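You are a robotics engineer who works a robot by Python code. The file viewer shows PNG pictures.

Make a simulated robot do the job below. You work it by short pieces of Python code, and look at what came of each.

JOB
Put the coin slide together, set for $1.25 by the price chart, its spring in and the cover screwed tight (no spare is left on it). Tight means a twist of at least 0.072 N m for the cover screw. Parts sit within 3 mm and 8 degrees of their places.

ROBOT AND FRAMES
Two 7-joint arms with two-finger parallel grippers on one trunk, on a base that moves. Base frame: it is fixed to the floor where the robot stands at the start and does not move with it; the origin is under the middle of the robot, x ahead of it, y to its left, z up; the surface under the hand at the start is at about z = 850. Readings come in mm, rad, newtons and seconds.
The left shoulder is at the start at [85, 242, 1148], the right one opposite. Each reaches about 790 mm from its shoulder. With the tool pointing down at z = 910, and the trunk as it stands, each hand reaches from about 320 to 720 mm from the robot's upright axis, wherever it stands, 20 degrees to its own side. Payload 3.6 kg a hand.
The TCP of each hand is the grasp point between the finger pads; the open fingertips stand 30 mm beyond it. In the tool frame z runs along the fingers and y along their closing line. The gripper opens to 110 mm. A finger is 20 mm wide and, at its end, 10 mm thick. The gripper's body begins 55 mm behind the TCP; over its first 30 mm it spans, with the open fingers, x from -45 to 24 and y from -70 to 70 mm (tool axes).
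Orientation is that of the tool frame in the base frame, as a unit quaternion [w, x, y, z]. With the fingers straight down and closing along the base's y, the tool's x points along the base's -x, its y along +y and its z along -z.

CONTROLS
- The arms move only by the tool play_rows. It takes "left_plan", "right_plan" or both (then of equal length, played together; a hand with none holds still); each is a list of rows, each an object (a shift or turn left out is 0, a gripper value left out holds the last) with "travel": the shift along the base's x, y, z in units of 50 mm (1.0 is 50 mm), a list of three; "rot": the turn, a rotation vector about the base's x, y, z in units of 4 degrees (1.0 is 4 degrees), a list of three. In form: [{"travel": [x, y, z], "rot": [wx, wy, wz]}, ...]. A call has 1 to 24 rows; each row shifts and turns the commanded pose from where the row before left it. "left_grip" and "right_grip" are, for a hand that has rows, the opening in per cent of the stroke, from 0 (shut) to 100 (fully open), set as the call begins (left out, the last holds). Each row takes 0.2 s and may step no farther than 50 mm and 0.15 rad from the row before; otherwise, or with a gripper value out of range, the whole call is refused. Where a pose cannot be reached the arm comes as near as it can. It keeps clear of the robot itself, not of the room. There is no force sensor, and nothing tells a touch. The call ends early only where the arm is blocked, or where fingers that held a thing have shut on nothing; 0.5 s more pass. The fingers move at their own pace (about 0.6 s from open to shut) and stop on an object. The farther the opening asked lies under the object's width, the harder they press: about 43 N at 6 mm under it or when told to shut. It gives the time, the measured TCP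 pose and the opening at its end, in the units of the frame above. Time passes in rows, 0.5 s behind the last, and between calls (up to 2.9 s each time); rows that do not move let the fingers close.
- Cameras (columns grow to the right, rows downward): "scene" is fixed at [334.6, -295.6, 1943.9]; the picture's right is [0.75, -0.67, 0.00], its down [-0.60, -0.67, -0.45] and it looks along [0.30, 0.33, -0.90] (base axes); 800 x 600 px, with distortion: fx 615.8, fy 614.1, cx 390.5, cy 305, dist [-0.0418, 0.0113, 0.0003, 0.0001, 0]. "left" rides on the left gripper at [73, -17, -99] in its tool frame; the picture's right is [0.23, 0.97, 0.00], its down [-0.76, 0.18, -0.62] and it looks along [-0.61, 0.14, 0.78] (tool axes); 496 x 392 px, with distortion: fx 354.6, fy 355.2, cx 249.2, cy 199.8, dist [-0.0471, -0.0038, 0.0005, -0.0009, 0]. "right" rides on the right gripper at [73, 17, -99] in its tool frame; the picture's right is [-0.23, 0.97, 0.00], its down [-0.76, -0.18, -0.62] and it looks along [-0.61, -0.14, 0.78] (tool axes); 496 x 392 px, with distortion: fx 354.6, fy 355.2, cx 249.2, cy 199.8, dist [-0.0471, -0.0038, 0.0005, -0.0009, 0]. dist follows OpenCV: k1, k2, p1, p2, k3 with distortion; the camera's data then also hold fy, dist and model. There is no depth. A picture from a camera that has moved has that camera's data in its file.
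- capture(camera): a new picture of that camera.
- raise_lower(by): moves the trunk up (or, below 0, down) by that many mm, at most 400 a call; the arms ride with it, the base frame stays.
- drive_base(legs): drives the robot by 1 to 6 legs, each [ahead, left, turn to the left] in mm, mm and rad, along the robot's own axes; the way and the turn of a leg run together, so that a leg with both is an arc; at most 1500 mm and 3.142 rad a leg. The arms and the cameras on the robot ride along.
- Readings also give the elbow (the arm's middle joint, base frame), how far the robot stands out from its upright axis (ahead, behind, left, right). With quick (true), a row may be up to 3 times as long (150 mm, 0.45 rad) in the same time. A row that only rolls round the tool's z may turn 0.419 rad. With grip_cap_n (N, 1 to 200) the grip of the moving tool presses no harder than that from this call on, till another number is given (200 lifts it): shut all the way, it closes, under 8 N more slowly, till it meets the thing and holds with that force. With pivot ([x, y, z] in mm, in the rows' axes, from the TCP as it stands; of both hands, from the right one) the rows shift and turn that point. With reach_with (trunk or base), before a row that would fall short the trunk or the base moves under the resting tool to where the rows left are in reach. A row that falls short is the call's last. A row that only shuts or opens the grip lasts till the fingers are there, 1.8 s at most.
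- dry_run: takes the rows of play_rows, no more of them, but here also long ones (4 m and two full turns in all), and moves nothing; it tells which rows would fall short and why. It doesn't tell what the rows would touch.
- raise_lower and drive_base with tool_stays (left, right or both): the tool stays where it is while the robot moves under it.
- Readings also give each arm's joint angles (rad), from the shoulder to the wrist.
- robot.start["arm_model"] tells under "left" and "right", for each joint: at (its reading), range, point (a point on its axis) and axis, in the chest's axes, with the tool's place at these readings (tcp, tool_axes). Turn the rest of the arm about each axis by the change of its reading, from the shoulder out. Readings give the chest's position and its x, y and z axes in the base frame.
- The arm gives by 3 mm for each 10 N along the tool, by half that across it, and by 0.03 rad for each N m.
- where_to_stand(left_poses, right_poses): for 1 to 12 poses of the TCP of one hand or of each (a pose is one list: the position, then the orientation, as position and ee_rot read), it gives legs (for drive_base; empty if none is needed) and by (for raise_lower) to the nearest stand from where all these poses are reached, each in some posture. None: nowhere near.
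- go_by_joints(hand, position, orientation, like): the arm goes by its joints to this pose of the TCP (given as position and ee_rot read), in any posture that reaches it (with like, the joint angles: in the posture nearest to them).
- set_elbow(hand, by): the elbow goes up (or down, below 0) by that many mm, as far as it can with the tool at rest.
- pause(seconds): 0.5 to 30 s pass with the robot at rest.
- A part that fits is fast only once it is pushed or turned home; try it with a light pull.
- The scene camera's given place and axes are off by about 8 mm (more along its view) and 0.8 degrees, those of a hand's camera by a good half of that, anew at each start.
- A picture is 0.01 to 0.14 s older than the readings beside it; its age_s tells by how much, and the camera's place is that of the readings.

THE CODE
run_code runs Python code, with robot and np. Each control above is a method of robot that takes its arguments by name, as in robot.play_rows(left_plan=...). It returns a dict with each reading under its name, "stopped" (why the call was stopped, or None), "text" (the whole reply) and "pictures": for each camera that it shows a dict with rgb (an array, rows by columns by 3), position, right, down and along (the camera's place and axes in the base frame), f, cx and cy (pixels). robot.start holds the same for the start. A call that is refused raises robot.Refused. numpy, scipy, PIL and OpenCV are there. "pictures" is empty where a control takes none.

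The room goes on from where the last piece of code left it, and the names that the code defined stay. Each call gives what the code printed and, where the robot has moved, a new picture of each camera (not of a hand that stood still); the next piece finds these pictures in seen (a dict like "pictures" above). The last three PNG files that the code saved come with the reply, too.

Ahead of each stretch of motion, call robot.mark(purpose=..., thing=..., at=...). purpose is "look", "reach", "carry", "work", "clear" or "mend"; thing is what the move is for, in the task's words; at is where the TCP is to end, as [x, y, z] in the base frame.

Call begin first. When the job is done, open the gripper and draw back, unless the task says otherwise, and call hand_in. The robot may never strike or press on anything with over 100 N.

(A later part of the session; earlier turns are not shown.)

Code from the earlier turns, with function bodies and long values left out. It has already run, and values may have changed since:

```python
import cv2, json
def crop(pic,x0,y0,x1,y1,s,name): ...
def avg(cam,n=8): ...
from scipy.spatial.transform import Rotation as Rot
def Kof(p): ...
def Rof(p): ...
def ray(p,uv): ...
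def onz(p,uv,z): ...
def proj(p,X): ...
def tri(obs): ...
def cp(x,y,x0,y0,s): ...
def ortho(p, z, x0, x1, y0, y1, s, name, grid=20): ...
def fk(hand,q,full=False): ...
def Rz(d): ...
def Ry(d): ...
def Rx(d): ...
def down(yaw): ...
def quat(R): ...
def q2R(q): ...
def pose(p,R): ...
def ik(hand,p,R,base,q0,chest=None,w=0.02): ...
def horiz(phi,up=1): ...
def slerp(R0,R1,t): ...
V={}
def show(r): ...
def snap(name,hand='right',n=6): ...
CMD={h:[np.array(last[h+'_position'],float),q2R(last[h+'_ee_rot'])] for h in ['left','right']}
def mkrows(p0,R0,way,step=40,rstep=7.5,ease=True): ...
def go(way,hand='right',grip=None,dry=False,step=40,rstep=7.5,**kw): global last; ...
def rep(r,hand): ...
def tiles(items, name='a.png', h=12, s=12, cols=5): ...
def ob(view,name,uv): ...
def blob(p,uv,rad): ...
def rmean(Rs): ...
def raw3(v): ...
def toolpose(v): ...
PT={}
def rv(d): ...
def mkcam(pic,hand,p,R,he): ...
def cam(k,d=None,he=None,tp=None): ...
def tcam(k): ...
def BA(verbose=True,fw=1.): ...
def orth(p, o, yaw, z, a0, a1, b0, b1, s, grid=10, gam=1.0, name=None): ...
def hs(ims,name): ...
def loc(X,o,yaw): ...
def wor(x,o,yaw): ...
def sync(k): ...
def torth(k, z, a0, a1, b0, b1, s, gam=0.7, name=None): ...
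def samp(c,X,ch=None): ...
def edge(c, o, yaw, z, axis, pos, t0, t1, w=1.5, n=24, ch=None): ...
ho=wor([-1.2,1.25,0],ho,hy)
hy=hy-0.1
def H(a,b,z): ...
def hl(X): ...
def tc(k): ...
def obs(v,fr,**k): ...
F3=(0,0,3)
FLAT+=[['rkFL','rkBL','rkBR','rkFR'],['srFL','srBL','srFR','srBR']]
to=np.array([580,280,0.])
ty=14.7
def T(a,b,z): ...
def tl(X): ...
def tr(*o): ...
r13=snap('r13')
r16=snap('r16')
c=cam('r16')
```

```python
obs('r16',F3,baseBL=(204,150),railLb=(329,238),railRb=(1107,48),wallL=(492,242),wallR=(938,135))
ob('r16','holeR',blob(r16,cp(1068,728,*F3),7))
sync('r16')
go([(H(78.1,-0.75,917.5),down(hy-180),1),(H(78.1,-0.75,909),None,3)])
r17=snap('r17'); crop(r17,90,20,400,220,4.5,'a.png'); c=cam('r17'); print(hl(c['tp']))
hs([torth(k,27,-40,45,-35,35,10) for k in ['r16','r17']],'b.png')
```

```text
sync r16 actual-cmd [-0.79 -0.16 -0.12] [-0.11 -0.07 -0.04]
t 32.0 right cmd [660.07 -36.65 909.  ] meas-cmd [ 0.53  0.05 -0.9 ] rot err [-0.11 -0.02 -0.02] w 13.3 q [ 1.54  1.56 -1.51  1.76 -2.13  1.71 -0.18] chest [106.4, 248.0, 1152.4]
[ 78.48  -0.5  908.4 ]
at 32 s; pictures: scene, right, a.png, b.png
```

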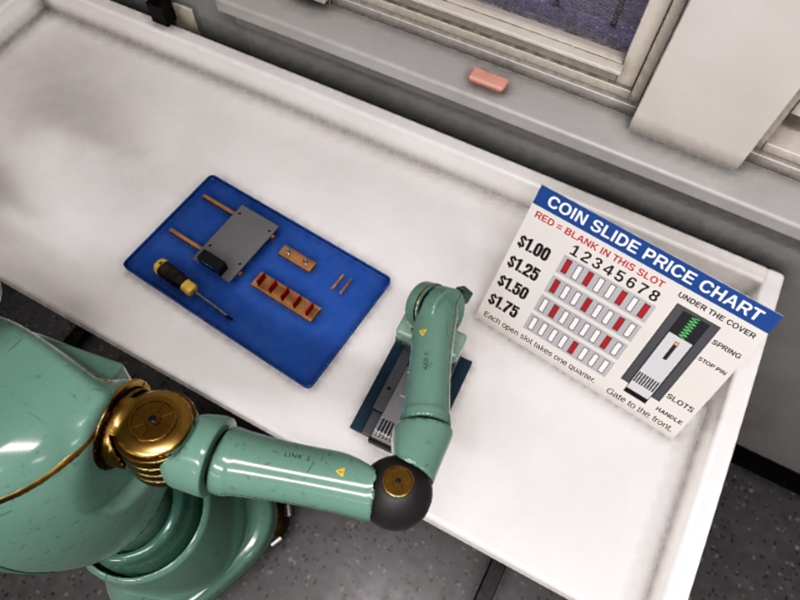

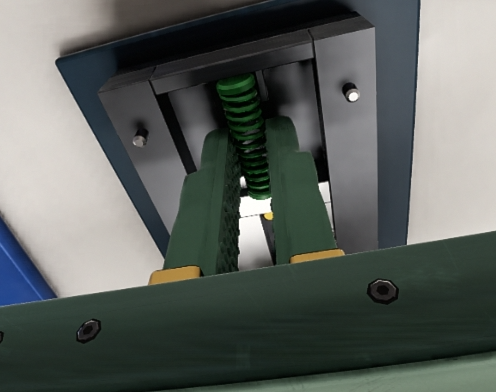

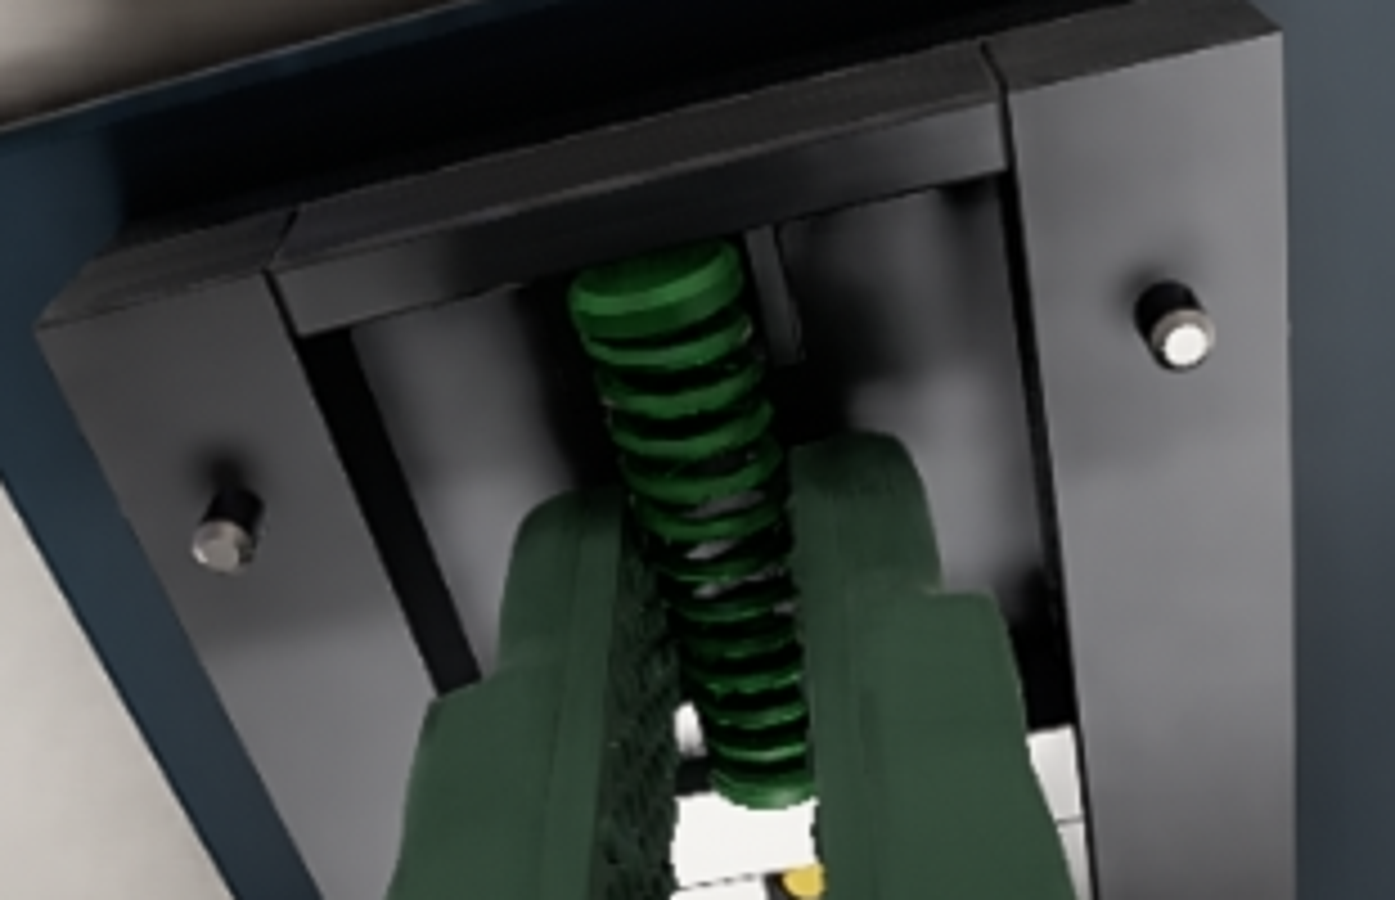

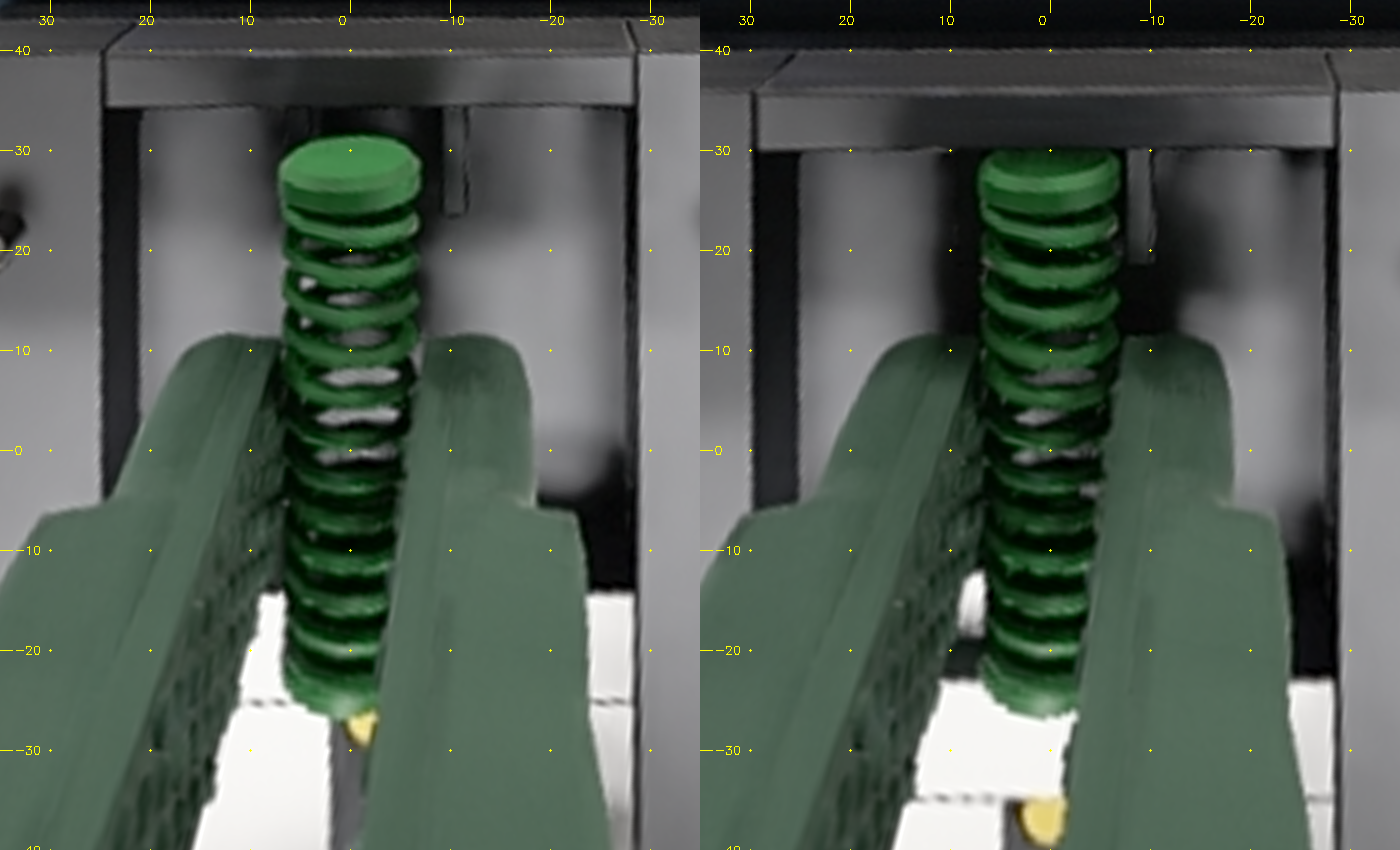

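```python
obs('r17',(90,20,4.5),railLb=(34,329),railRb=(1283,31),wallL=(300,338),wallR=(1008,171))
go([(H(78.1,-0.25,906.5),None,1),(H(78.1,-0.25,901.0),None,2)])
r18=snap('r18'); c=cam('r18'); print(hl(c['tp']))
hs([torth(k,27,-40,45,-35,35,10) for k in ['r17','r18']],'b.png')
```

```text
t 32.9 right cmd [659.89 -36.18 901.  ] meas-cmd [-0.09  0.88  1.7 ] rot err [-0.11 -0.02 -0.02] w 13.3 q [ 1.52  1.55 -1.51  1.76 -2.12  1.68 -0.16] chest [106.2, 247.9, 1152.5]
[ 78.67  -0.   902.25]
at 33 s; pictures: scene, right, b.png
```

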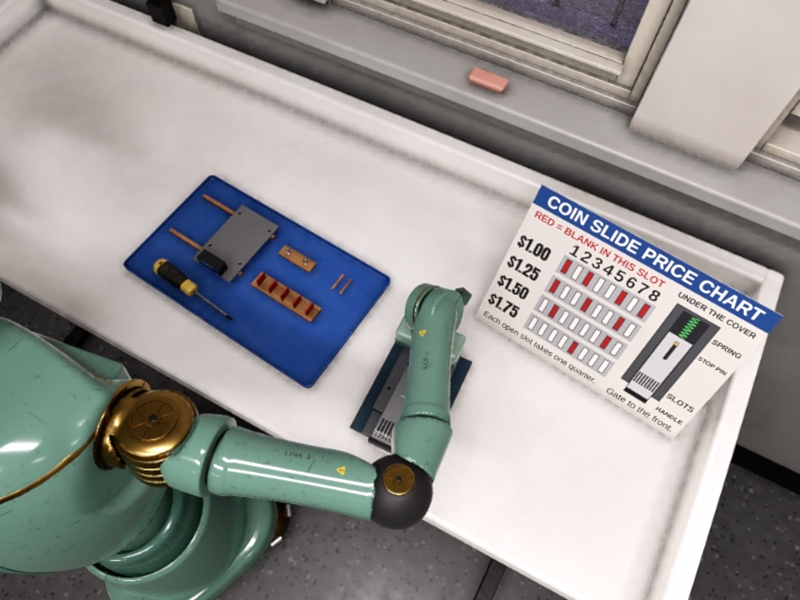

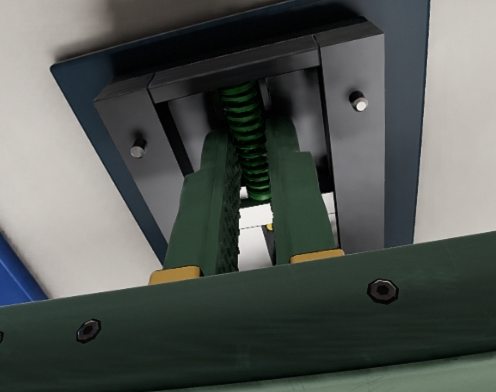

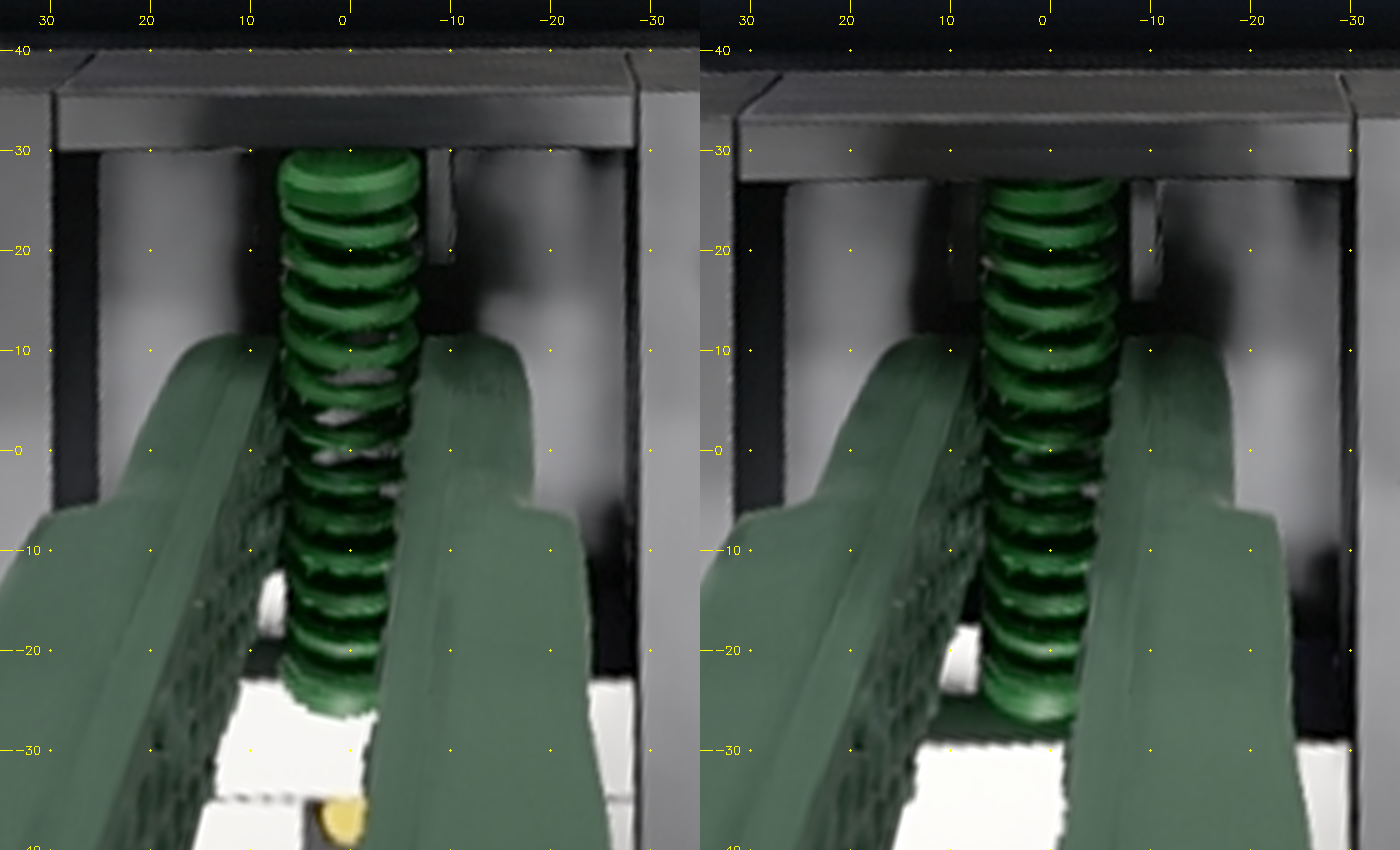

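```python
robot.mark(purpose='clear',thing='spring',at=list(H(78,0,938)))
go([(H(78.1,-0.25,902),None,2),(H(76,0,938),None,2)],grip=20)
r19=snap('r19'); crop(r19,60,0,440,280,3,'c.png')
robot.mark(purpose='reach',thing='blank',at=list(T(-34.3,-76.3,902)))
go([(T(-34.3,-90,934),down(ty-180)),(T(-34.3,-76.3,917),None,2)],grip=14,step=45)
r20=snap('r20'); crop(r20,0,0,496,310,3,'a.png'); c=cam('r20'); print(tl(c['tp']))
hs([orth(c,to,ty,z,-60,-10,-100,-35,11,gam=.7) for z in [860,879.1]],'b.png')
```

```text
t 34.3 right cmd [657.85 -36.74 938.  ] meas-cmd [0.95 0.24 0.4 ] rot err [-0.25  0.07 -0.02] w 19.7 q [ 1.56  1.57 -1.45  1.78 -2.16  1.83 -0.23] chest [106.4, 248.0, 1152.4]
t 36.5 right cmd [566.18 197.49 917.  ] meas-cmd [-0.08  0.41 -0.4 ] rot err [-0.1  -0.13  0.12] w 12.8 q [ 1.58  1.07 -1.5   2.07 -2.28  1.87  0.68] chest [107.3, 249.4, 1151.8]
[-34.08 -75.63 916.37]
at 36 s; pictures: scene, right, c.png, a.png, b.png
```

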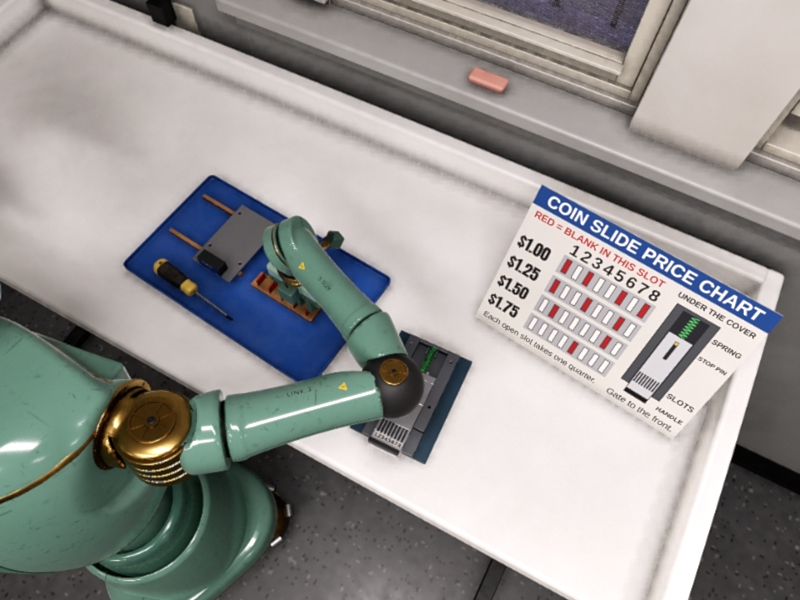

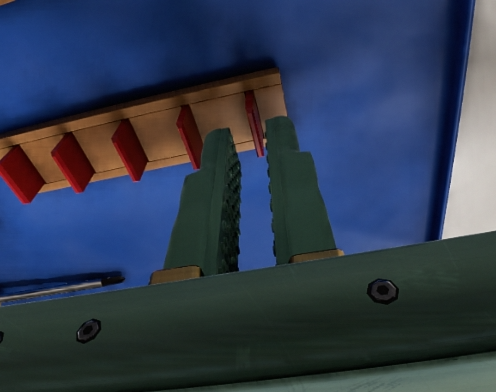

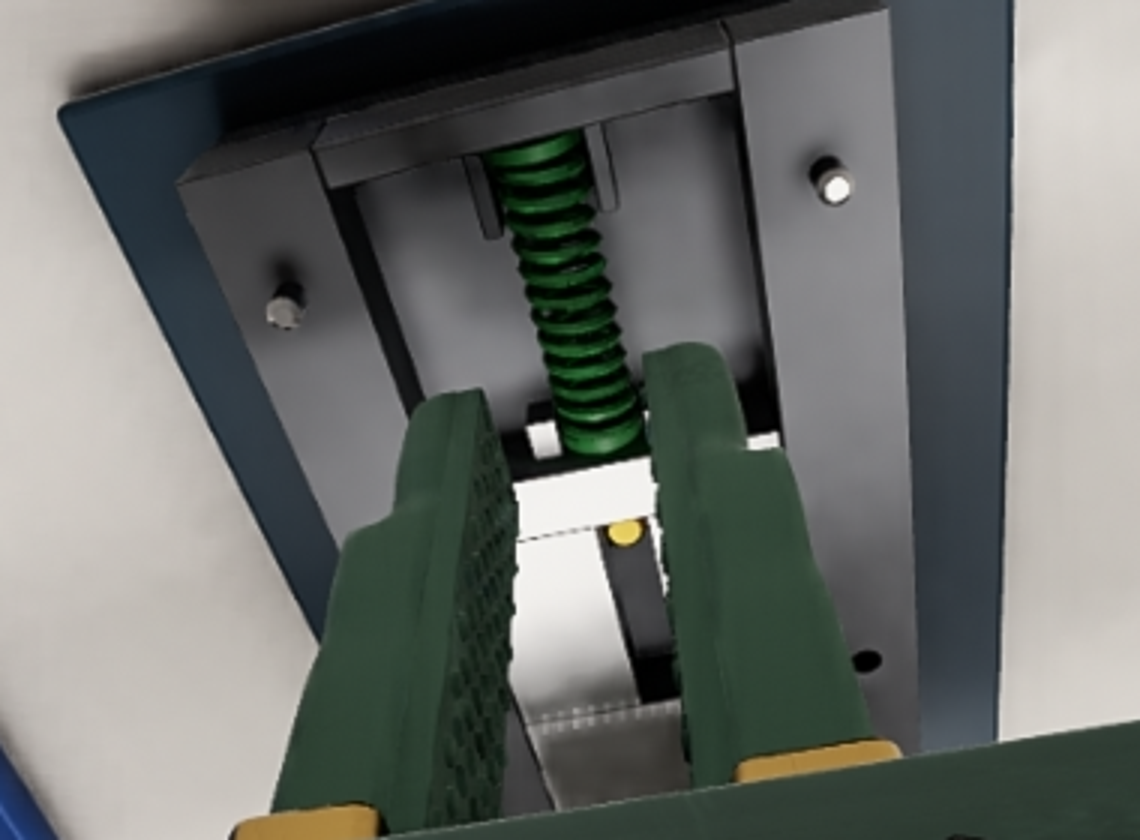

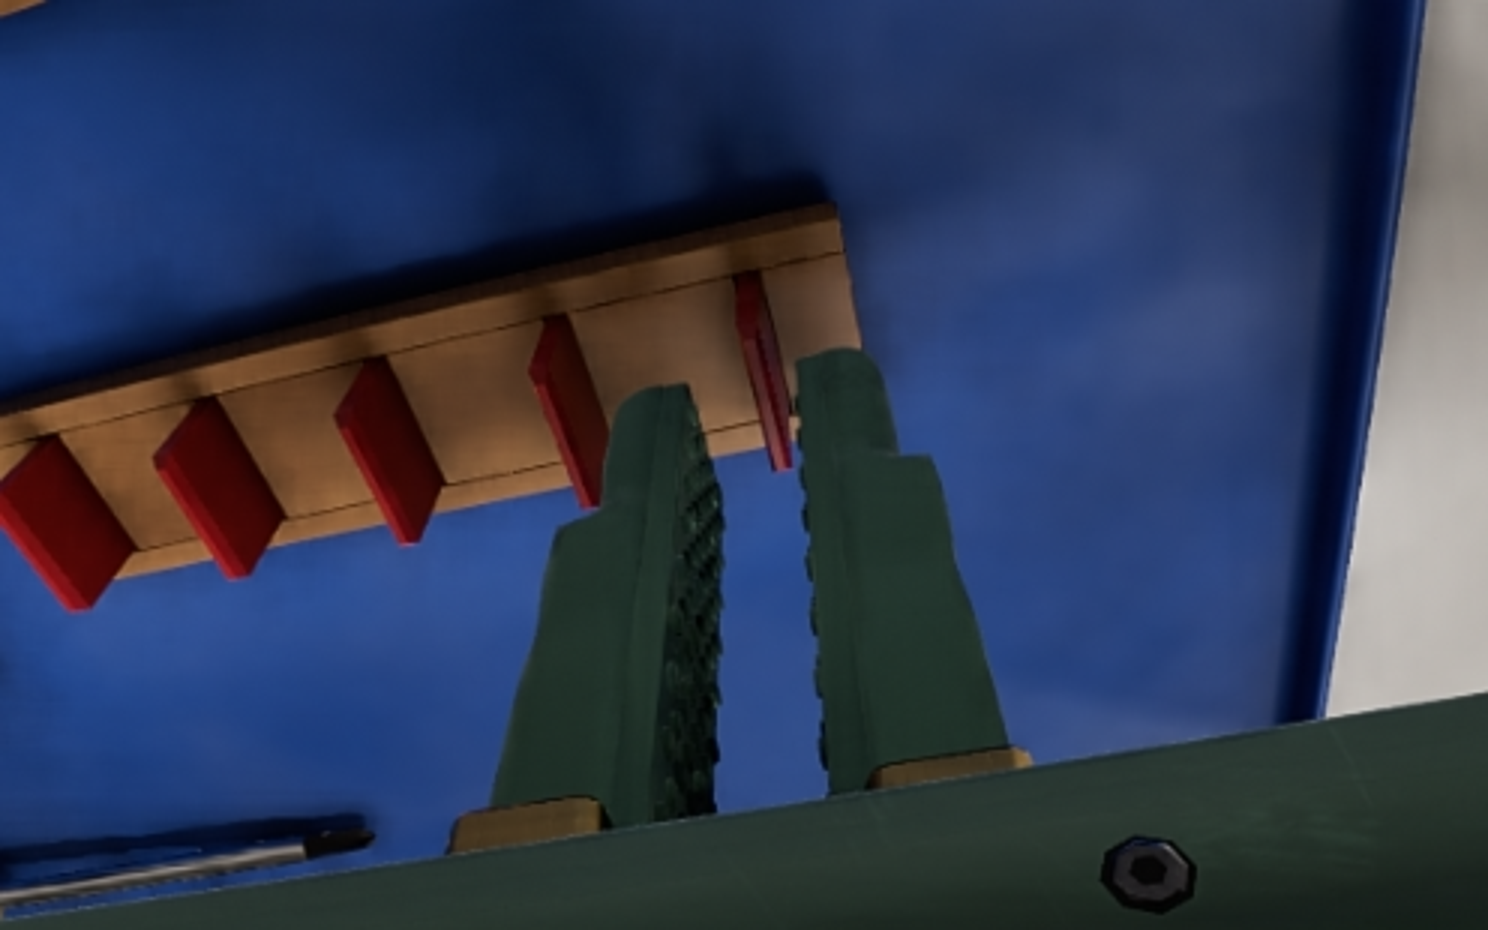

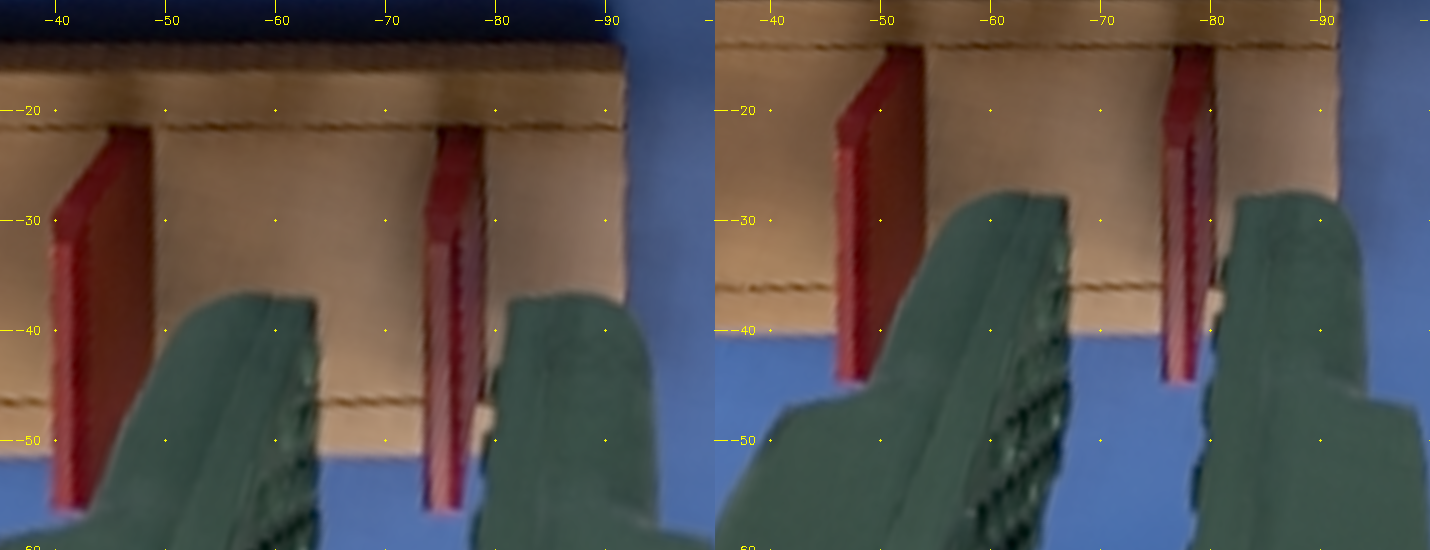

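```python
sync('r20')
go([(T(-34.0,-77.0,910),down(ty-180),1),(T(-34.0,-77.0,902.2),None,1)])
go([(CMD['right'][0],None,1)],grip=0,grip_cap_n=25)
r21=snap('r21')
def slot(n): return (4.5-n)*6.5
robot.mark(purpose='carry',thing='blank for slot 7',at=list(H(-66.6,slot(7),914.5)))
go([(T(-34.0,-77.0,912),None,2),(T(-34.0,-84,940),None,1),(H(-66.6,slot(7)+14,944),down(hy-180)),(H(-66.6,slot(7),933),None,2)],step=45)
r22=snap('r22'); crop(r22,0,0,496,310,3,'a.png'); c=cam('r22'); print(hl(c['tp']))
hs([torth(k,23,-30,30,-20,20,14) for k in ['r21','r22']],'c.png')
orth(c,ho,hy,881.8,-100,-30,-55,55,13,gam=.7,name='b.png');
```

```text
sync r20 actual-cmd [ 0.05  0.7  -0.63] [-0.04 -0.13  0.14]
t 37.2 right cmd [566.65 196.89 902.2 ] meas-cmd [0.45 0.31 0.6 ] rot err [ 0.11  0.01 -0.22] w 12.8 q [ 1.54  1.07 -1.5   2.06 -2.29  1.83  0.69] chest [107.4, 249.7, 1151.7]
t 38.4 right cmd [566.65 196.89 902.2 ] meas-cmd [0.25 0.21 1.  ] rot err [ 0.11  0.01 -0.11] w 2.2 q [ 1.54  1.07 -1.5   2.06 -2.29  1.83  0.69] chest [107.3, 249.7, 1151.8]
t 41.2 right cmd [ 531.92 -105.6   933.  ] meas-cmd [-0.12 -1.6   2.5 ] rot err [-0.16  0.2  -0.15] w 2.2 q [ 1.58  2.04 -1.55  2.18 -2.1   1.7  -0.24] chest [107.0, 249.2, 1151.9]
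[-67.05 -17.67 934.06]
at 41 s; pictures: scene, right, a.png, c.png, b.png
```

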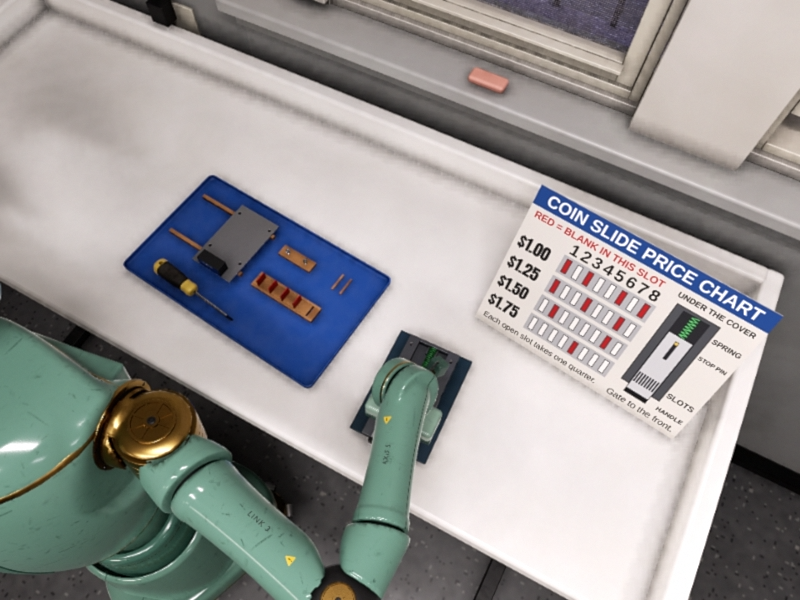

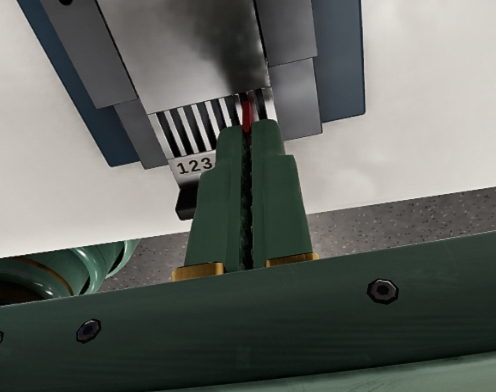

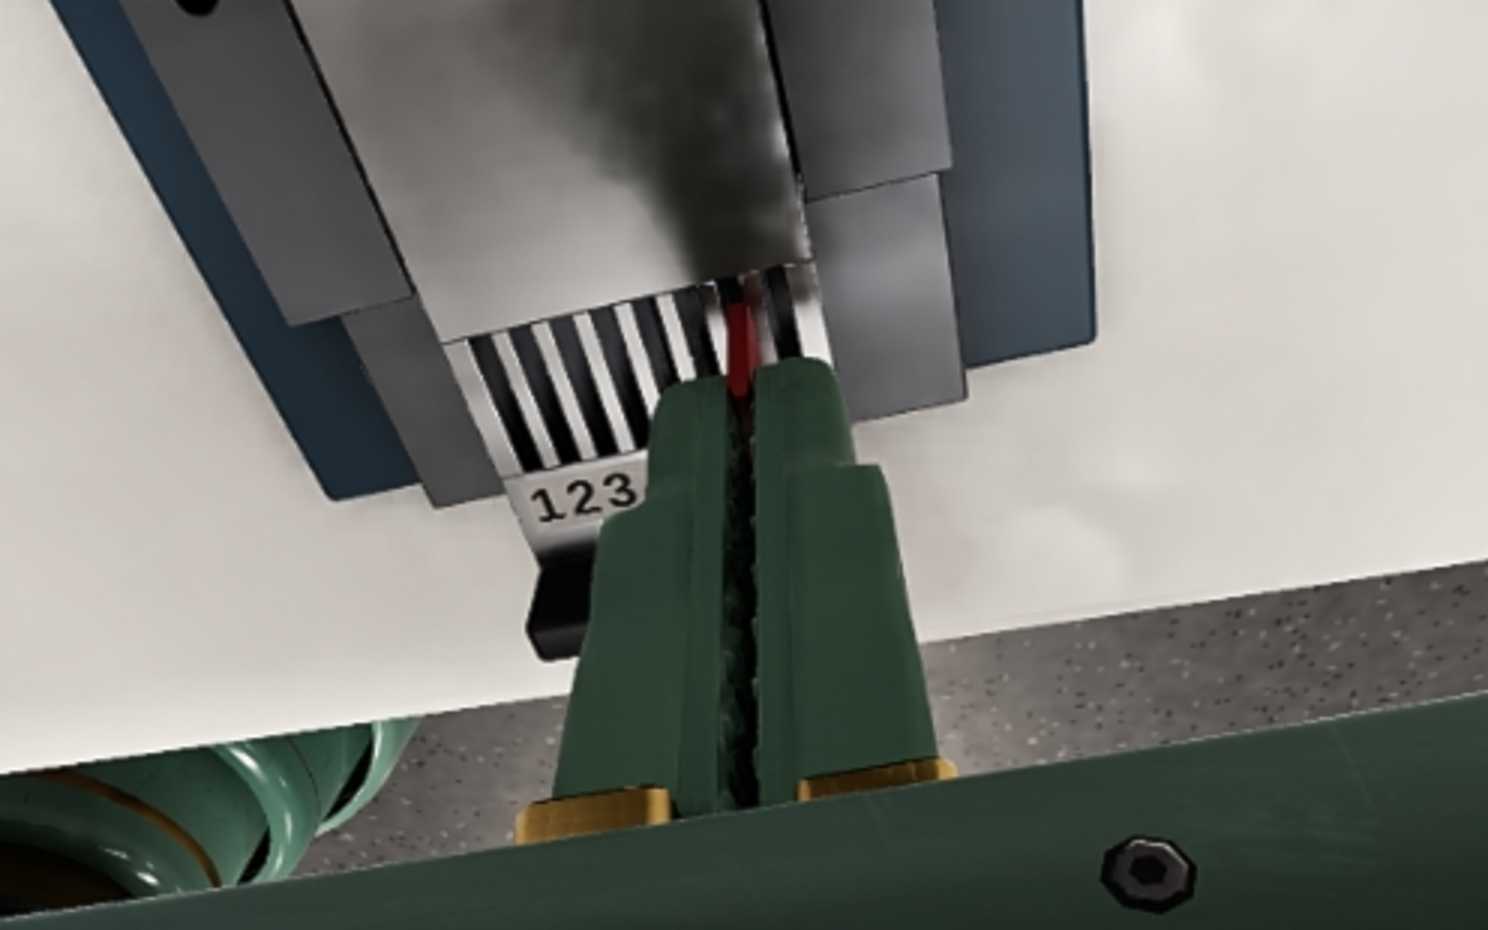

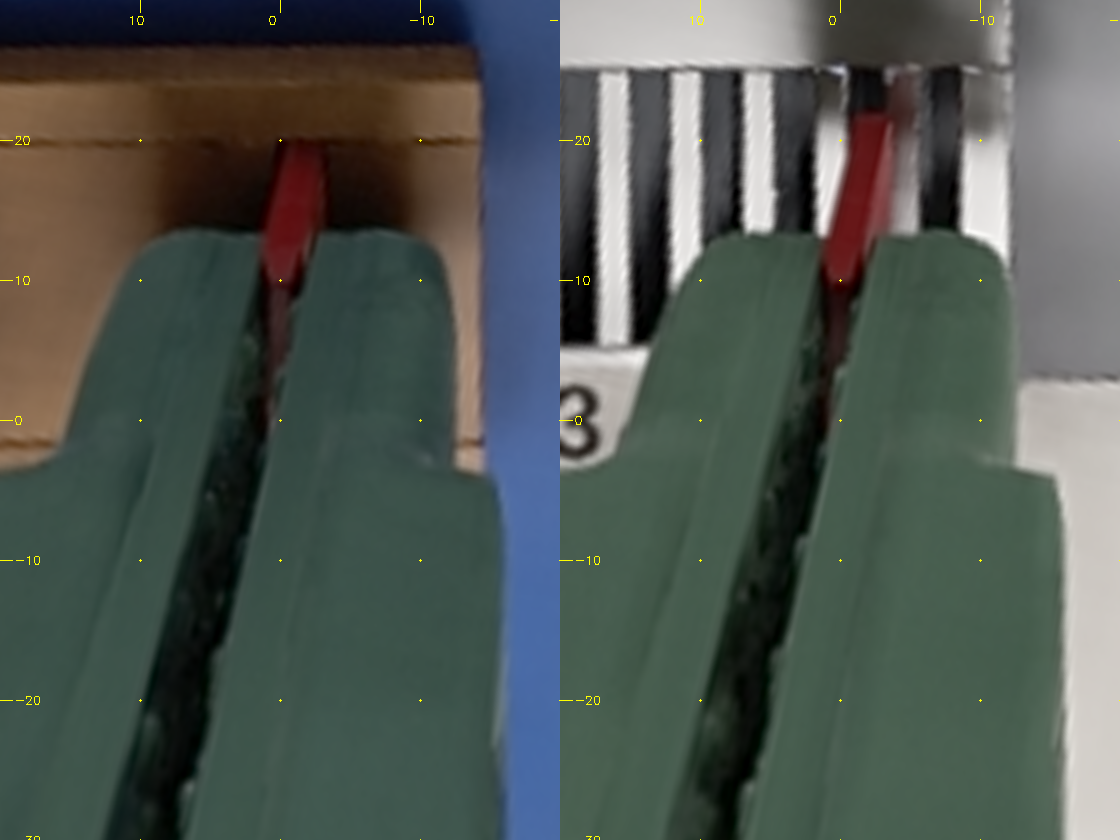

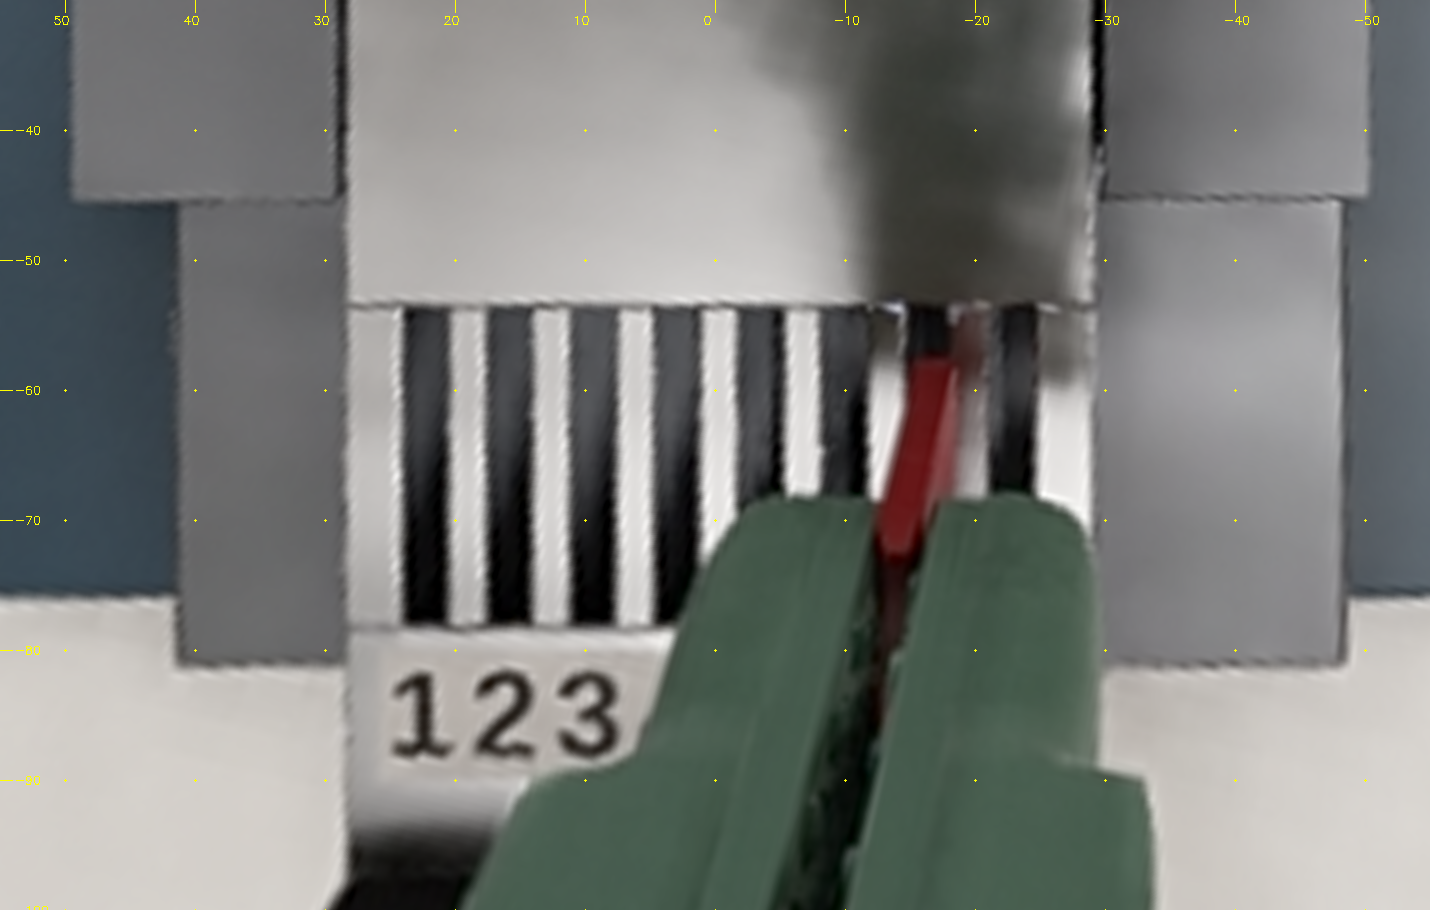

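```python
obs('r22',F3,railLo=(288,327),railRo=(953,168),railLi=(412,296),baseFL=(331,502),baseFR=(1096,341),floorFR=(968,399))
obs('r20',F3,rkBR=(838,218))
obs('r19',(60,0,3),baseBL=(58,110),railLb=(177,184),railRb=(890,10),wallL=(330,190),wallR=(734,90)); ob('r19','holeR',blob(r19,cp(866,661,60,0,3),6))
obs('sc',(335,315,8),wallL=(678,212),wallR=(904,308))
FLAT[3]+=['railLb','railRb','wallL','wallR']
import time; t0=time.time(); BA(); print(time.time()-t0)
for n in FLAT[3]+FLAT[4]+FLAT[5]+['pin']: print(n,hl(PT[n]))
def plane(c,o,e1,e2,r1_,r2_,s,gam=.7,grid=5):
    # picture: right = e1, down = e2
    a=r1_[0]+(np.arange(int((r1_[1]-r1_[0])*s))+.5)/s; b=r2_[0]+(np.arange(int((r2_[1]-r2_[0])*s))+.5)/s; A,B=np.meshgrid(a,b)
    uv=proj(c,np.array(o,float)+A.reshape(-1,1)*np.array(e1,float)+B.reshape(-1,1)*np.array(e2,float)).astype(np.float32)
    im=cv2.remap((255*(np.asarray(c['rgb'],np.float32)/255)**gam).astype(np.float32),uv[:,0].reshape(A.shape),uv[:,1].reshape(A.shape),cv2.INTER_CUBIC).clip(0,255).astype(np.uint8).copy()
    for x in np.arange(np.ceil(r1_[0]/grid)*grid,r1_[1],grid):
        cv2.putText(im,'%g'%x,(int((x-r1_[0])*s)-8,12),0,.4,(255,255,0),1)
        for y in np.arange(np.ceil(r2_[0]/grid)*grid,r2_[1],grid): cv2.circle(im,(int((x-r1_[0])*s),int((y-r2_[0])*s)),1,(255,255,0),-1)
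    for y in np.arange(np.ceil(r2_[0]/grid)*grid,r2_[1],grid): cv2.putText(im,'%g'%y,(2,int((y-r2_[0])*s)+4),0,.4,(255,255,0),1)
    return im
hs([plane(tcam(k),(11.7,0,0),(0,1,0),(0,0,1),(-10,10),(18,58),24) for k in ['r21','r22']],'a.png')
def slots(k,ns=(1,2,3,4),z=881.8,bb=(4,24)):
    c=cam(k); out=[]
    for n in ns:
        l=edge(c,ho,hy,z,'a',slot(n)+1.8,-66,-55,1.7,8); r_=edge(c,ho,hy,z,'a',slot(n)-1.8,-66,-55,1.7,8); out.append((n,round((l[0]+r_[0])/2,2),round(l[0]-r_[0],2)))
    print('tool',hl(c['tp']),'tip',hl(c['tp']+c['tR']@[0,0,48]),'rot',np.degrees(Rot.from_matrix(Rz(-hy)@c['tR']@down(-180).T).as_rotvec())); print(out,'back',edge(c,ho,hy,z,'b',-53.8,*bb),'rails',edge(c,ho,hy,882.2,'a',49.6,-44,-10,2),edge(c,ho,hy,882.2,'a',-49.6,-44,-25,2),edge(c,ho,hy,882.2,'b',-45,-46,-33,2))
slots('r22',(1,2,3,4,5,6,8))
```

```text
l0 rms 0.2 d [ 0.52  0.48 -0.07  0.01 -0.    0.01] []
r0 rms 0.25 d [-0.39  0.39  0.35 -0.02 -0.02 -0.  ] []
r1 rms 0.27 d [ 0.08 -0.13 -0.08 -0.02  0.01 -0.  ] [('gateBL', array([-0.82, -0.09])), ('gateFL', array([-0.34,  0.78]))]
r12 rms 0.17 d [ 0.23 -0.12  0.05 -0.01 -0.02 -0.  ] []
r16 rms 0.27 d [ 0.15  0.26 -0.27 -0.01  0.   -0.02] []
r17 rms 0.17 d [-0.08 -0.45  0.37 -0.01 -0.01 -0.02] []
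r19 rms 0.2 d [-0.27  0.1   0.09  0.01  0.01  0.04] []
r2 rms 0.22 d [-0.14  0.1   0.09 -0.    0.    0.  ] []
r20 rms 0.09 d [-0.22  0.03  0.07  0.    0.01 -0.  ] []
r22 rms 0.18 d [ 0.24  0.31 -0.12  0.01  0.01 -0.01] []
r3 rms 0.12 d [ 0.47 -0.05 -0.32 -0.   -0.03 -0.  ] []
r4 rms 0.14 d [-0.29  0.48  0.12  0.02  0.    0.01] []
r6 rms 0.11 d [-0.08 -0.21  0.08 -0.02  0.   -0.01] []
r7 rms 0.09 d [-0.23 -0.31  0.26 -0.03  0.01 -0.02] []
r8 rms 0.2 d [-0.13 -0.03 -0.23  0.   -0.02  0.03] []
r9 rms 0.1 d [ 0.38  0.   -0.22  0.   -0.   -0.02] []
sc rms 0.22 d [-0.  0. -0. -0. -0.  0.] []
finger r3 -1 -1 [0.36 0.72]
finger r3 -1 1 [ 0.31 -1.35]
{'right': array([-1.19, -1.88,  2.01, -0.08, -0.36, -0.14]), 'left': array([-2.16,  2.01,  2.97, -0.33, -0.05, -0.05]), 'scene': array([ 2.43, -0.03,  1.18, -0.31,  0.13,  0.15])} [-0.33  0.59] sd [0.31 0.23 0.38 0.07 0.08 0.06]
10.27696442604065
holeL [ -0.43  39.64 881.99]
holeR [ -0.32 -40.61 881.95]
railLo [-44.94  49.52 882.  ]
railRo [-44.68 -50.03 881.99]
railLi [-44.77  29.34 882.04]
railRi [-44.9  -29.96 881.96]
railLb [113.97  48.91 881.99]
railRb [113.93 -50.27 881.97]
wallL [108.16  28.27 881.96]
wallR [108.38 -29.35 881.99]
baseFL [-89.96  74.31 855.59]
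baseFR [-89.65 -74.8  855.58]
baseBL [123.7   73.42 855.57]
railRib [-44.86 -30.43 866.58]
floorFR [-89.63 -49.93 866.5 ]
pin [ 37.54  -0.25 878.27]
tool [-66.72 -17.47 933.94] tip [-66.97 -17.44 885.94] rot [ 0.04  0.3  -0.14]
[(1, 22.36, 3.81), (2, 15.93, 3.82), (3, 9.48, 3.89), (4, 3.05, 3.83), (5, -3.37, 3.9), (6, -9.86, 4.01), (8, -22.96, 3.47)] back (-52.98, 0.18, 0.08) rails (49.32, 0.02, 0.04) (-50.04, -0.16, 0.04) (-45.05, -0.74, 0.06)
at 41 s; pictures: a.png
```

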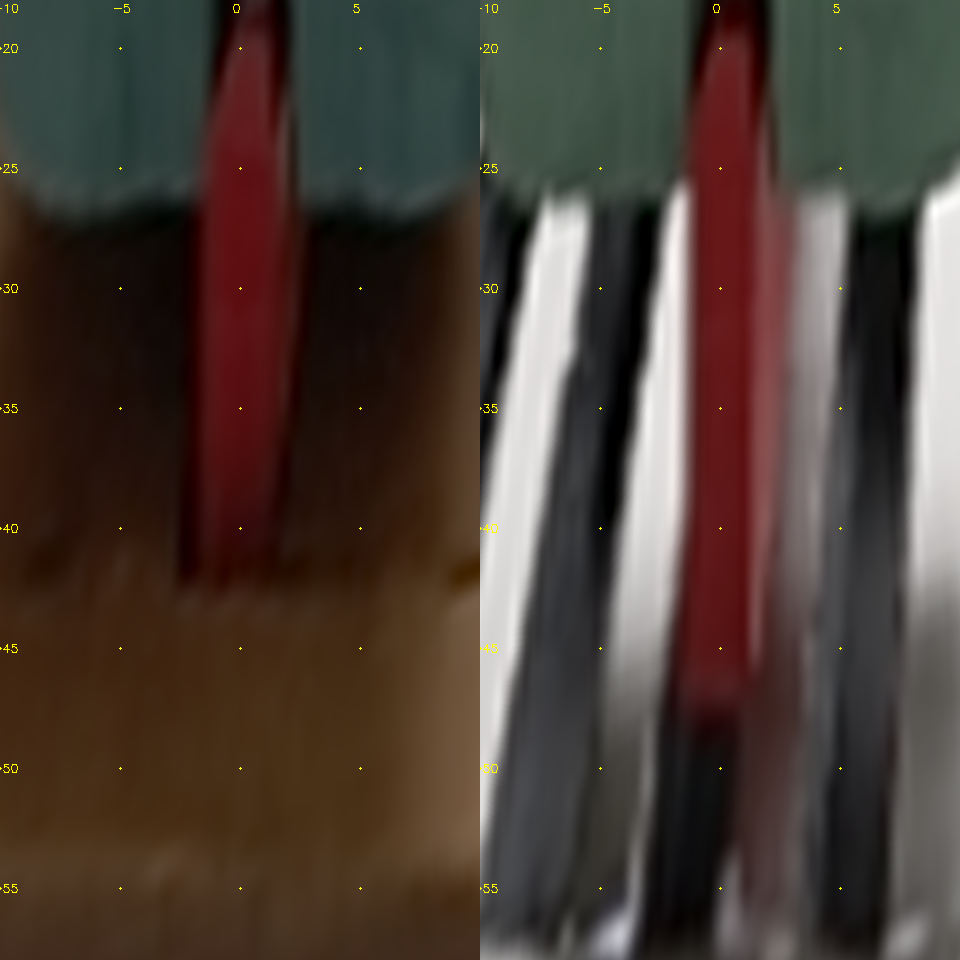

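```python
def rel(da,db,dz,n=1,yaw=None,**kw):
    return go([(CMD['right'][0]+Rz(hy if yaw is None else yaw)@[da,db,dz],None,n)],**kw)
sync('r22')
rel(1.0,1.05,-3.4)
r23=snap('r23'); slots('r23',(1,2,3,4,5,6),z=881)
hs([plane(tcam(k),(11.7,0,0),(0,1,0),(0,0,1),(-10,10),(18,58),24) for k in ['r22','r23']],'a.png')
```

```text
sync r22 actual-cmd [ 0.35 -1.17  0.94] [-0.08  0.29 -0.14]
t 41.8 right cmd [ 532.8  -105.42  930.54] meas-cmd [ 0.8   0.82 -0.04] rot err [-0.08 -0.09 -0.01] w 2.2 q [ 1.58  2.03 -1.56  2.19 -2.1   1.69 -0.22] chest [107.3, 249.4, 1151.9]
tool [-65.47 -15.91 930.06] tip [-65.71 -15.95 882.06] rot [-0.04  0.28 -0.11]
[(1, 22.64, 3.81), (2, 16.2, 3.84), (3, 9.76, 3.88), (4, 3.29, 3.91), (5, -3.17, 3.95), (6, -9.57, 3.94)] back (-53.12, 0.07, 0.08) rails (49.33, 0.05, 0.03) (-49.92, 0.08, 0.03) (-44.86, 0.06, 0.05)
at 42 s; pictures: scene, right, a.png
```

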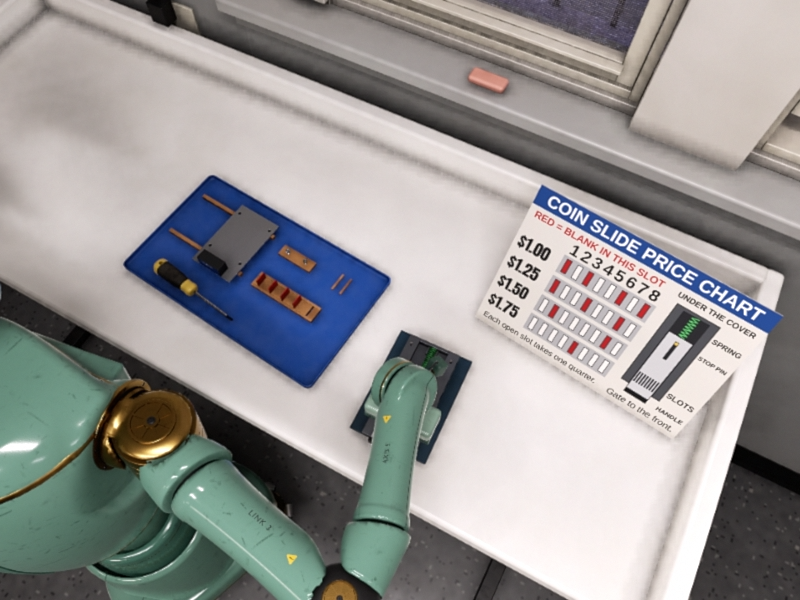

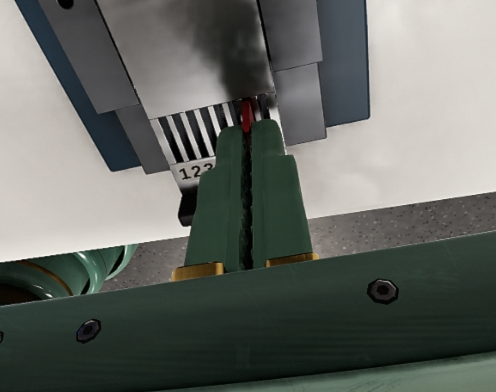

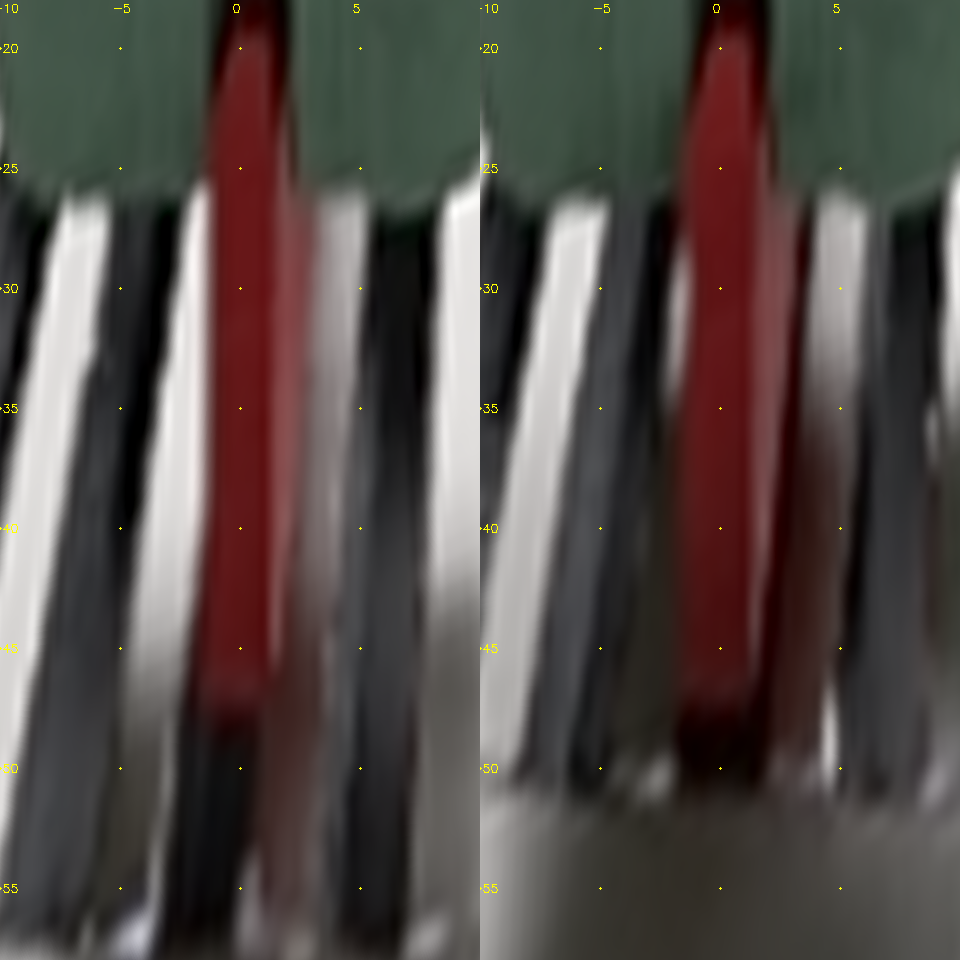

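```python
rel(0,-0.2,-5.5,2)
r24=snap('r24'); slots('r24',(1,2,3,4,5),z=881)
if hl(cam('r24')['tp'])[2]<926.2:
    rel(0,0,-9.6,2); r25=snap('r25'); slots('r25',(1,2,3,4),z=881)
hs([plane(tcam(k),(11.7,0,0),(0,1,0),(0,0,1),(-10,10),(10,58),20) for k in ['r23','r24','r25'] if k in V],'a.png')
```

```text
t 42.5 right cmd [ 532.88 -105.61  925.04] meas-cmd [ 0.62 -1.19 -0.74] rot err [-0.08 -0.09 -0.01] w 2.2 q [ 1.59  2.03 -1.59  2.18 -2.11  1.69 -0.22] chest [107.8, 250.5, 1151.4]
tool [-65.6  -16.92 924.75] tip [-65.84 -16.95 876.75] rot [-0.04  0.29 -0.15]
[(1, 22.02, 3.84), (2, 15.56, 3.9), (3, 9.08, 3.91), (4, 2.63, 3.93), (5, -3.83, 4.0)] back (-53.51, 0.18, 0.07) rails (48.68, -0.0, 0.02) (-50.66, -0.14, 0.04) (-45.21, 0.3, 0.07)
t 43.3 right cmd [ 532.88 -105.61  915.44] meas-cmd [0.42 0.21 1.06] rot err [ 0.06 -0.18 -0.12] w 2.2 q [ 1.59  2.03 -1.61  2.18 -2.12  1.65 -0.2 ] chest [107.4, 250.7, 1151.5]
tool [-64.97 -16.74 917.21] tip [-65.1  -16.76 869.21] rot [-0.02  0.15 -0.21]
[(1, 22.29, 3.71), (2, 15.79, 3.88), (3, 9.3, 3.97), (4, 2.81, 3.97)] back (-53.41, 0.12, 0.07) rails (49.01, -0.02, 0.03) (-50.69, -0.05, 0.05) (-45.05, -0.34, 0.06)
at 43 s; pictures: scene, right, a.png
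```

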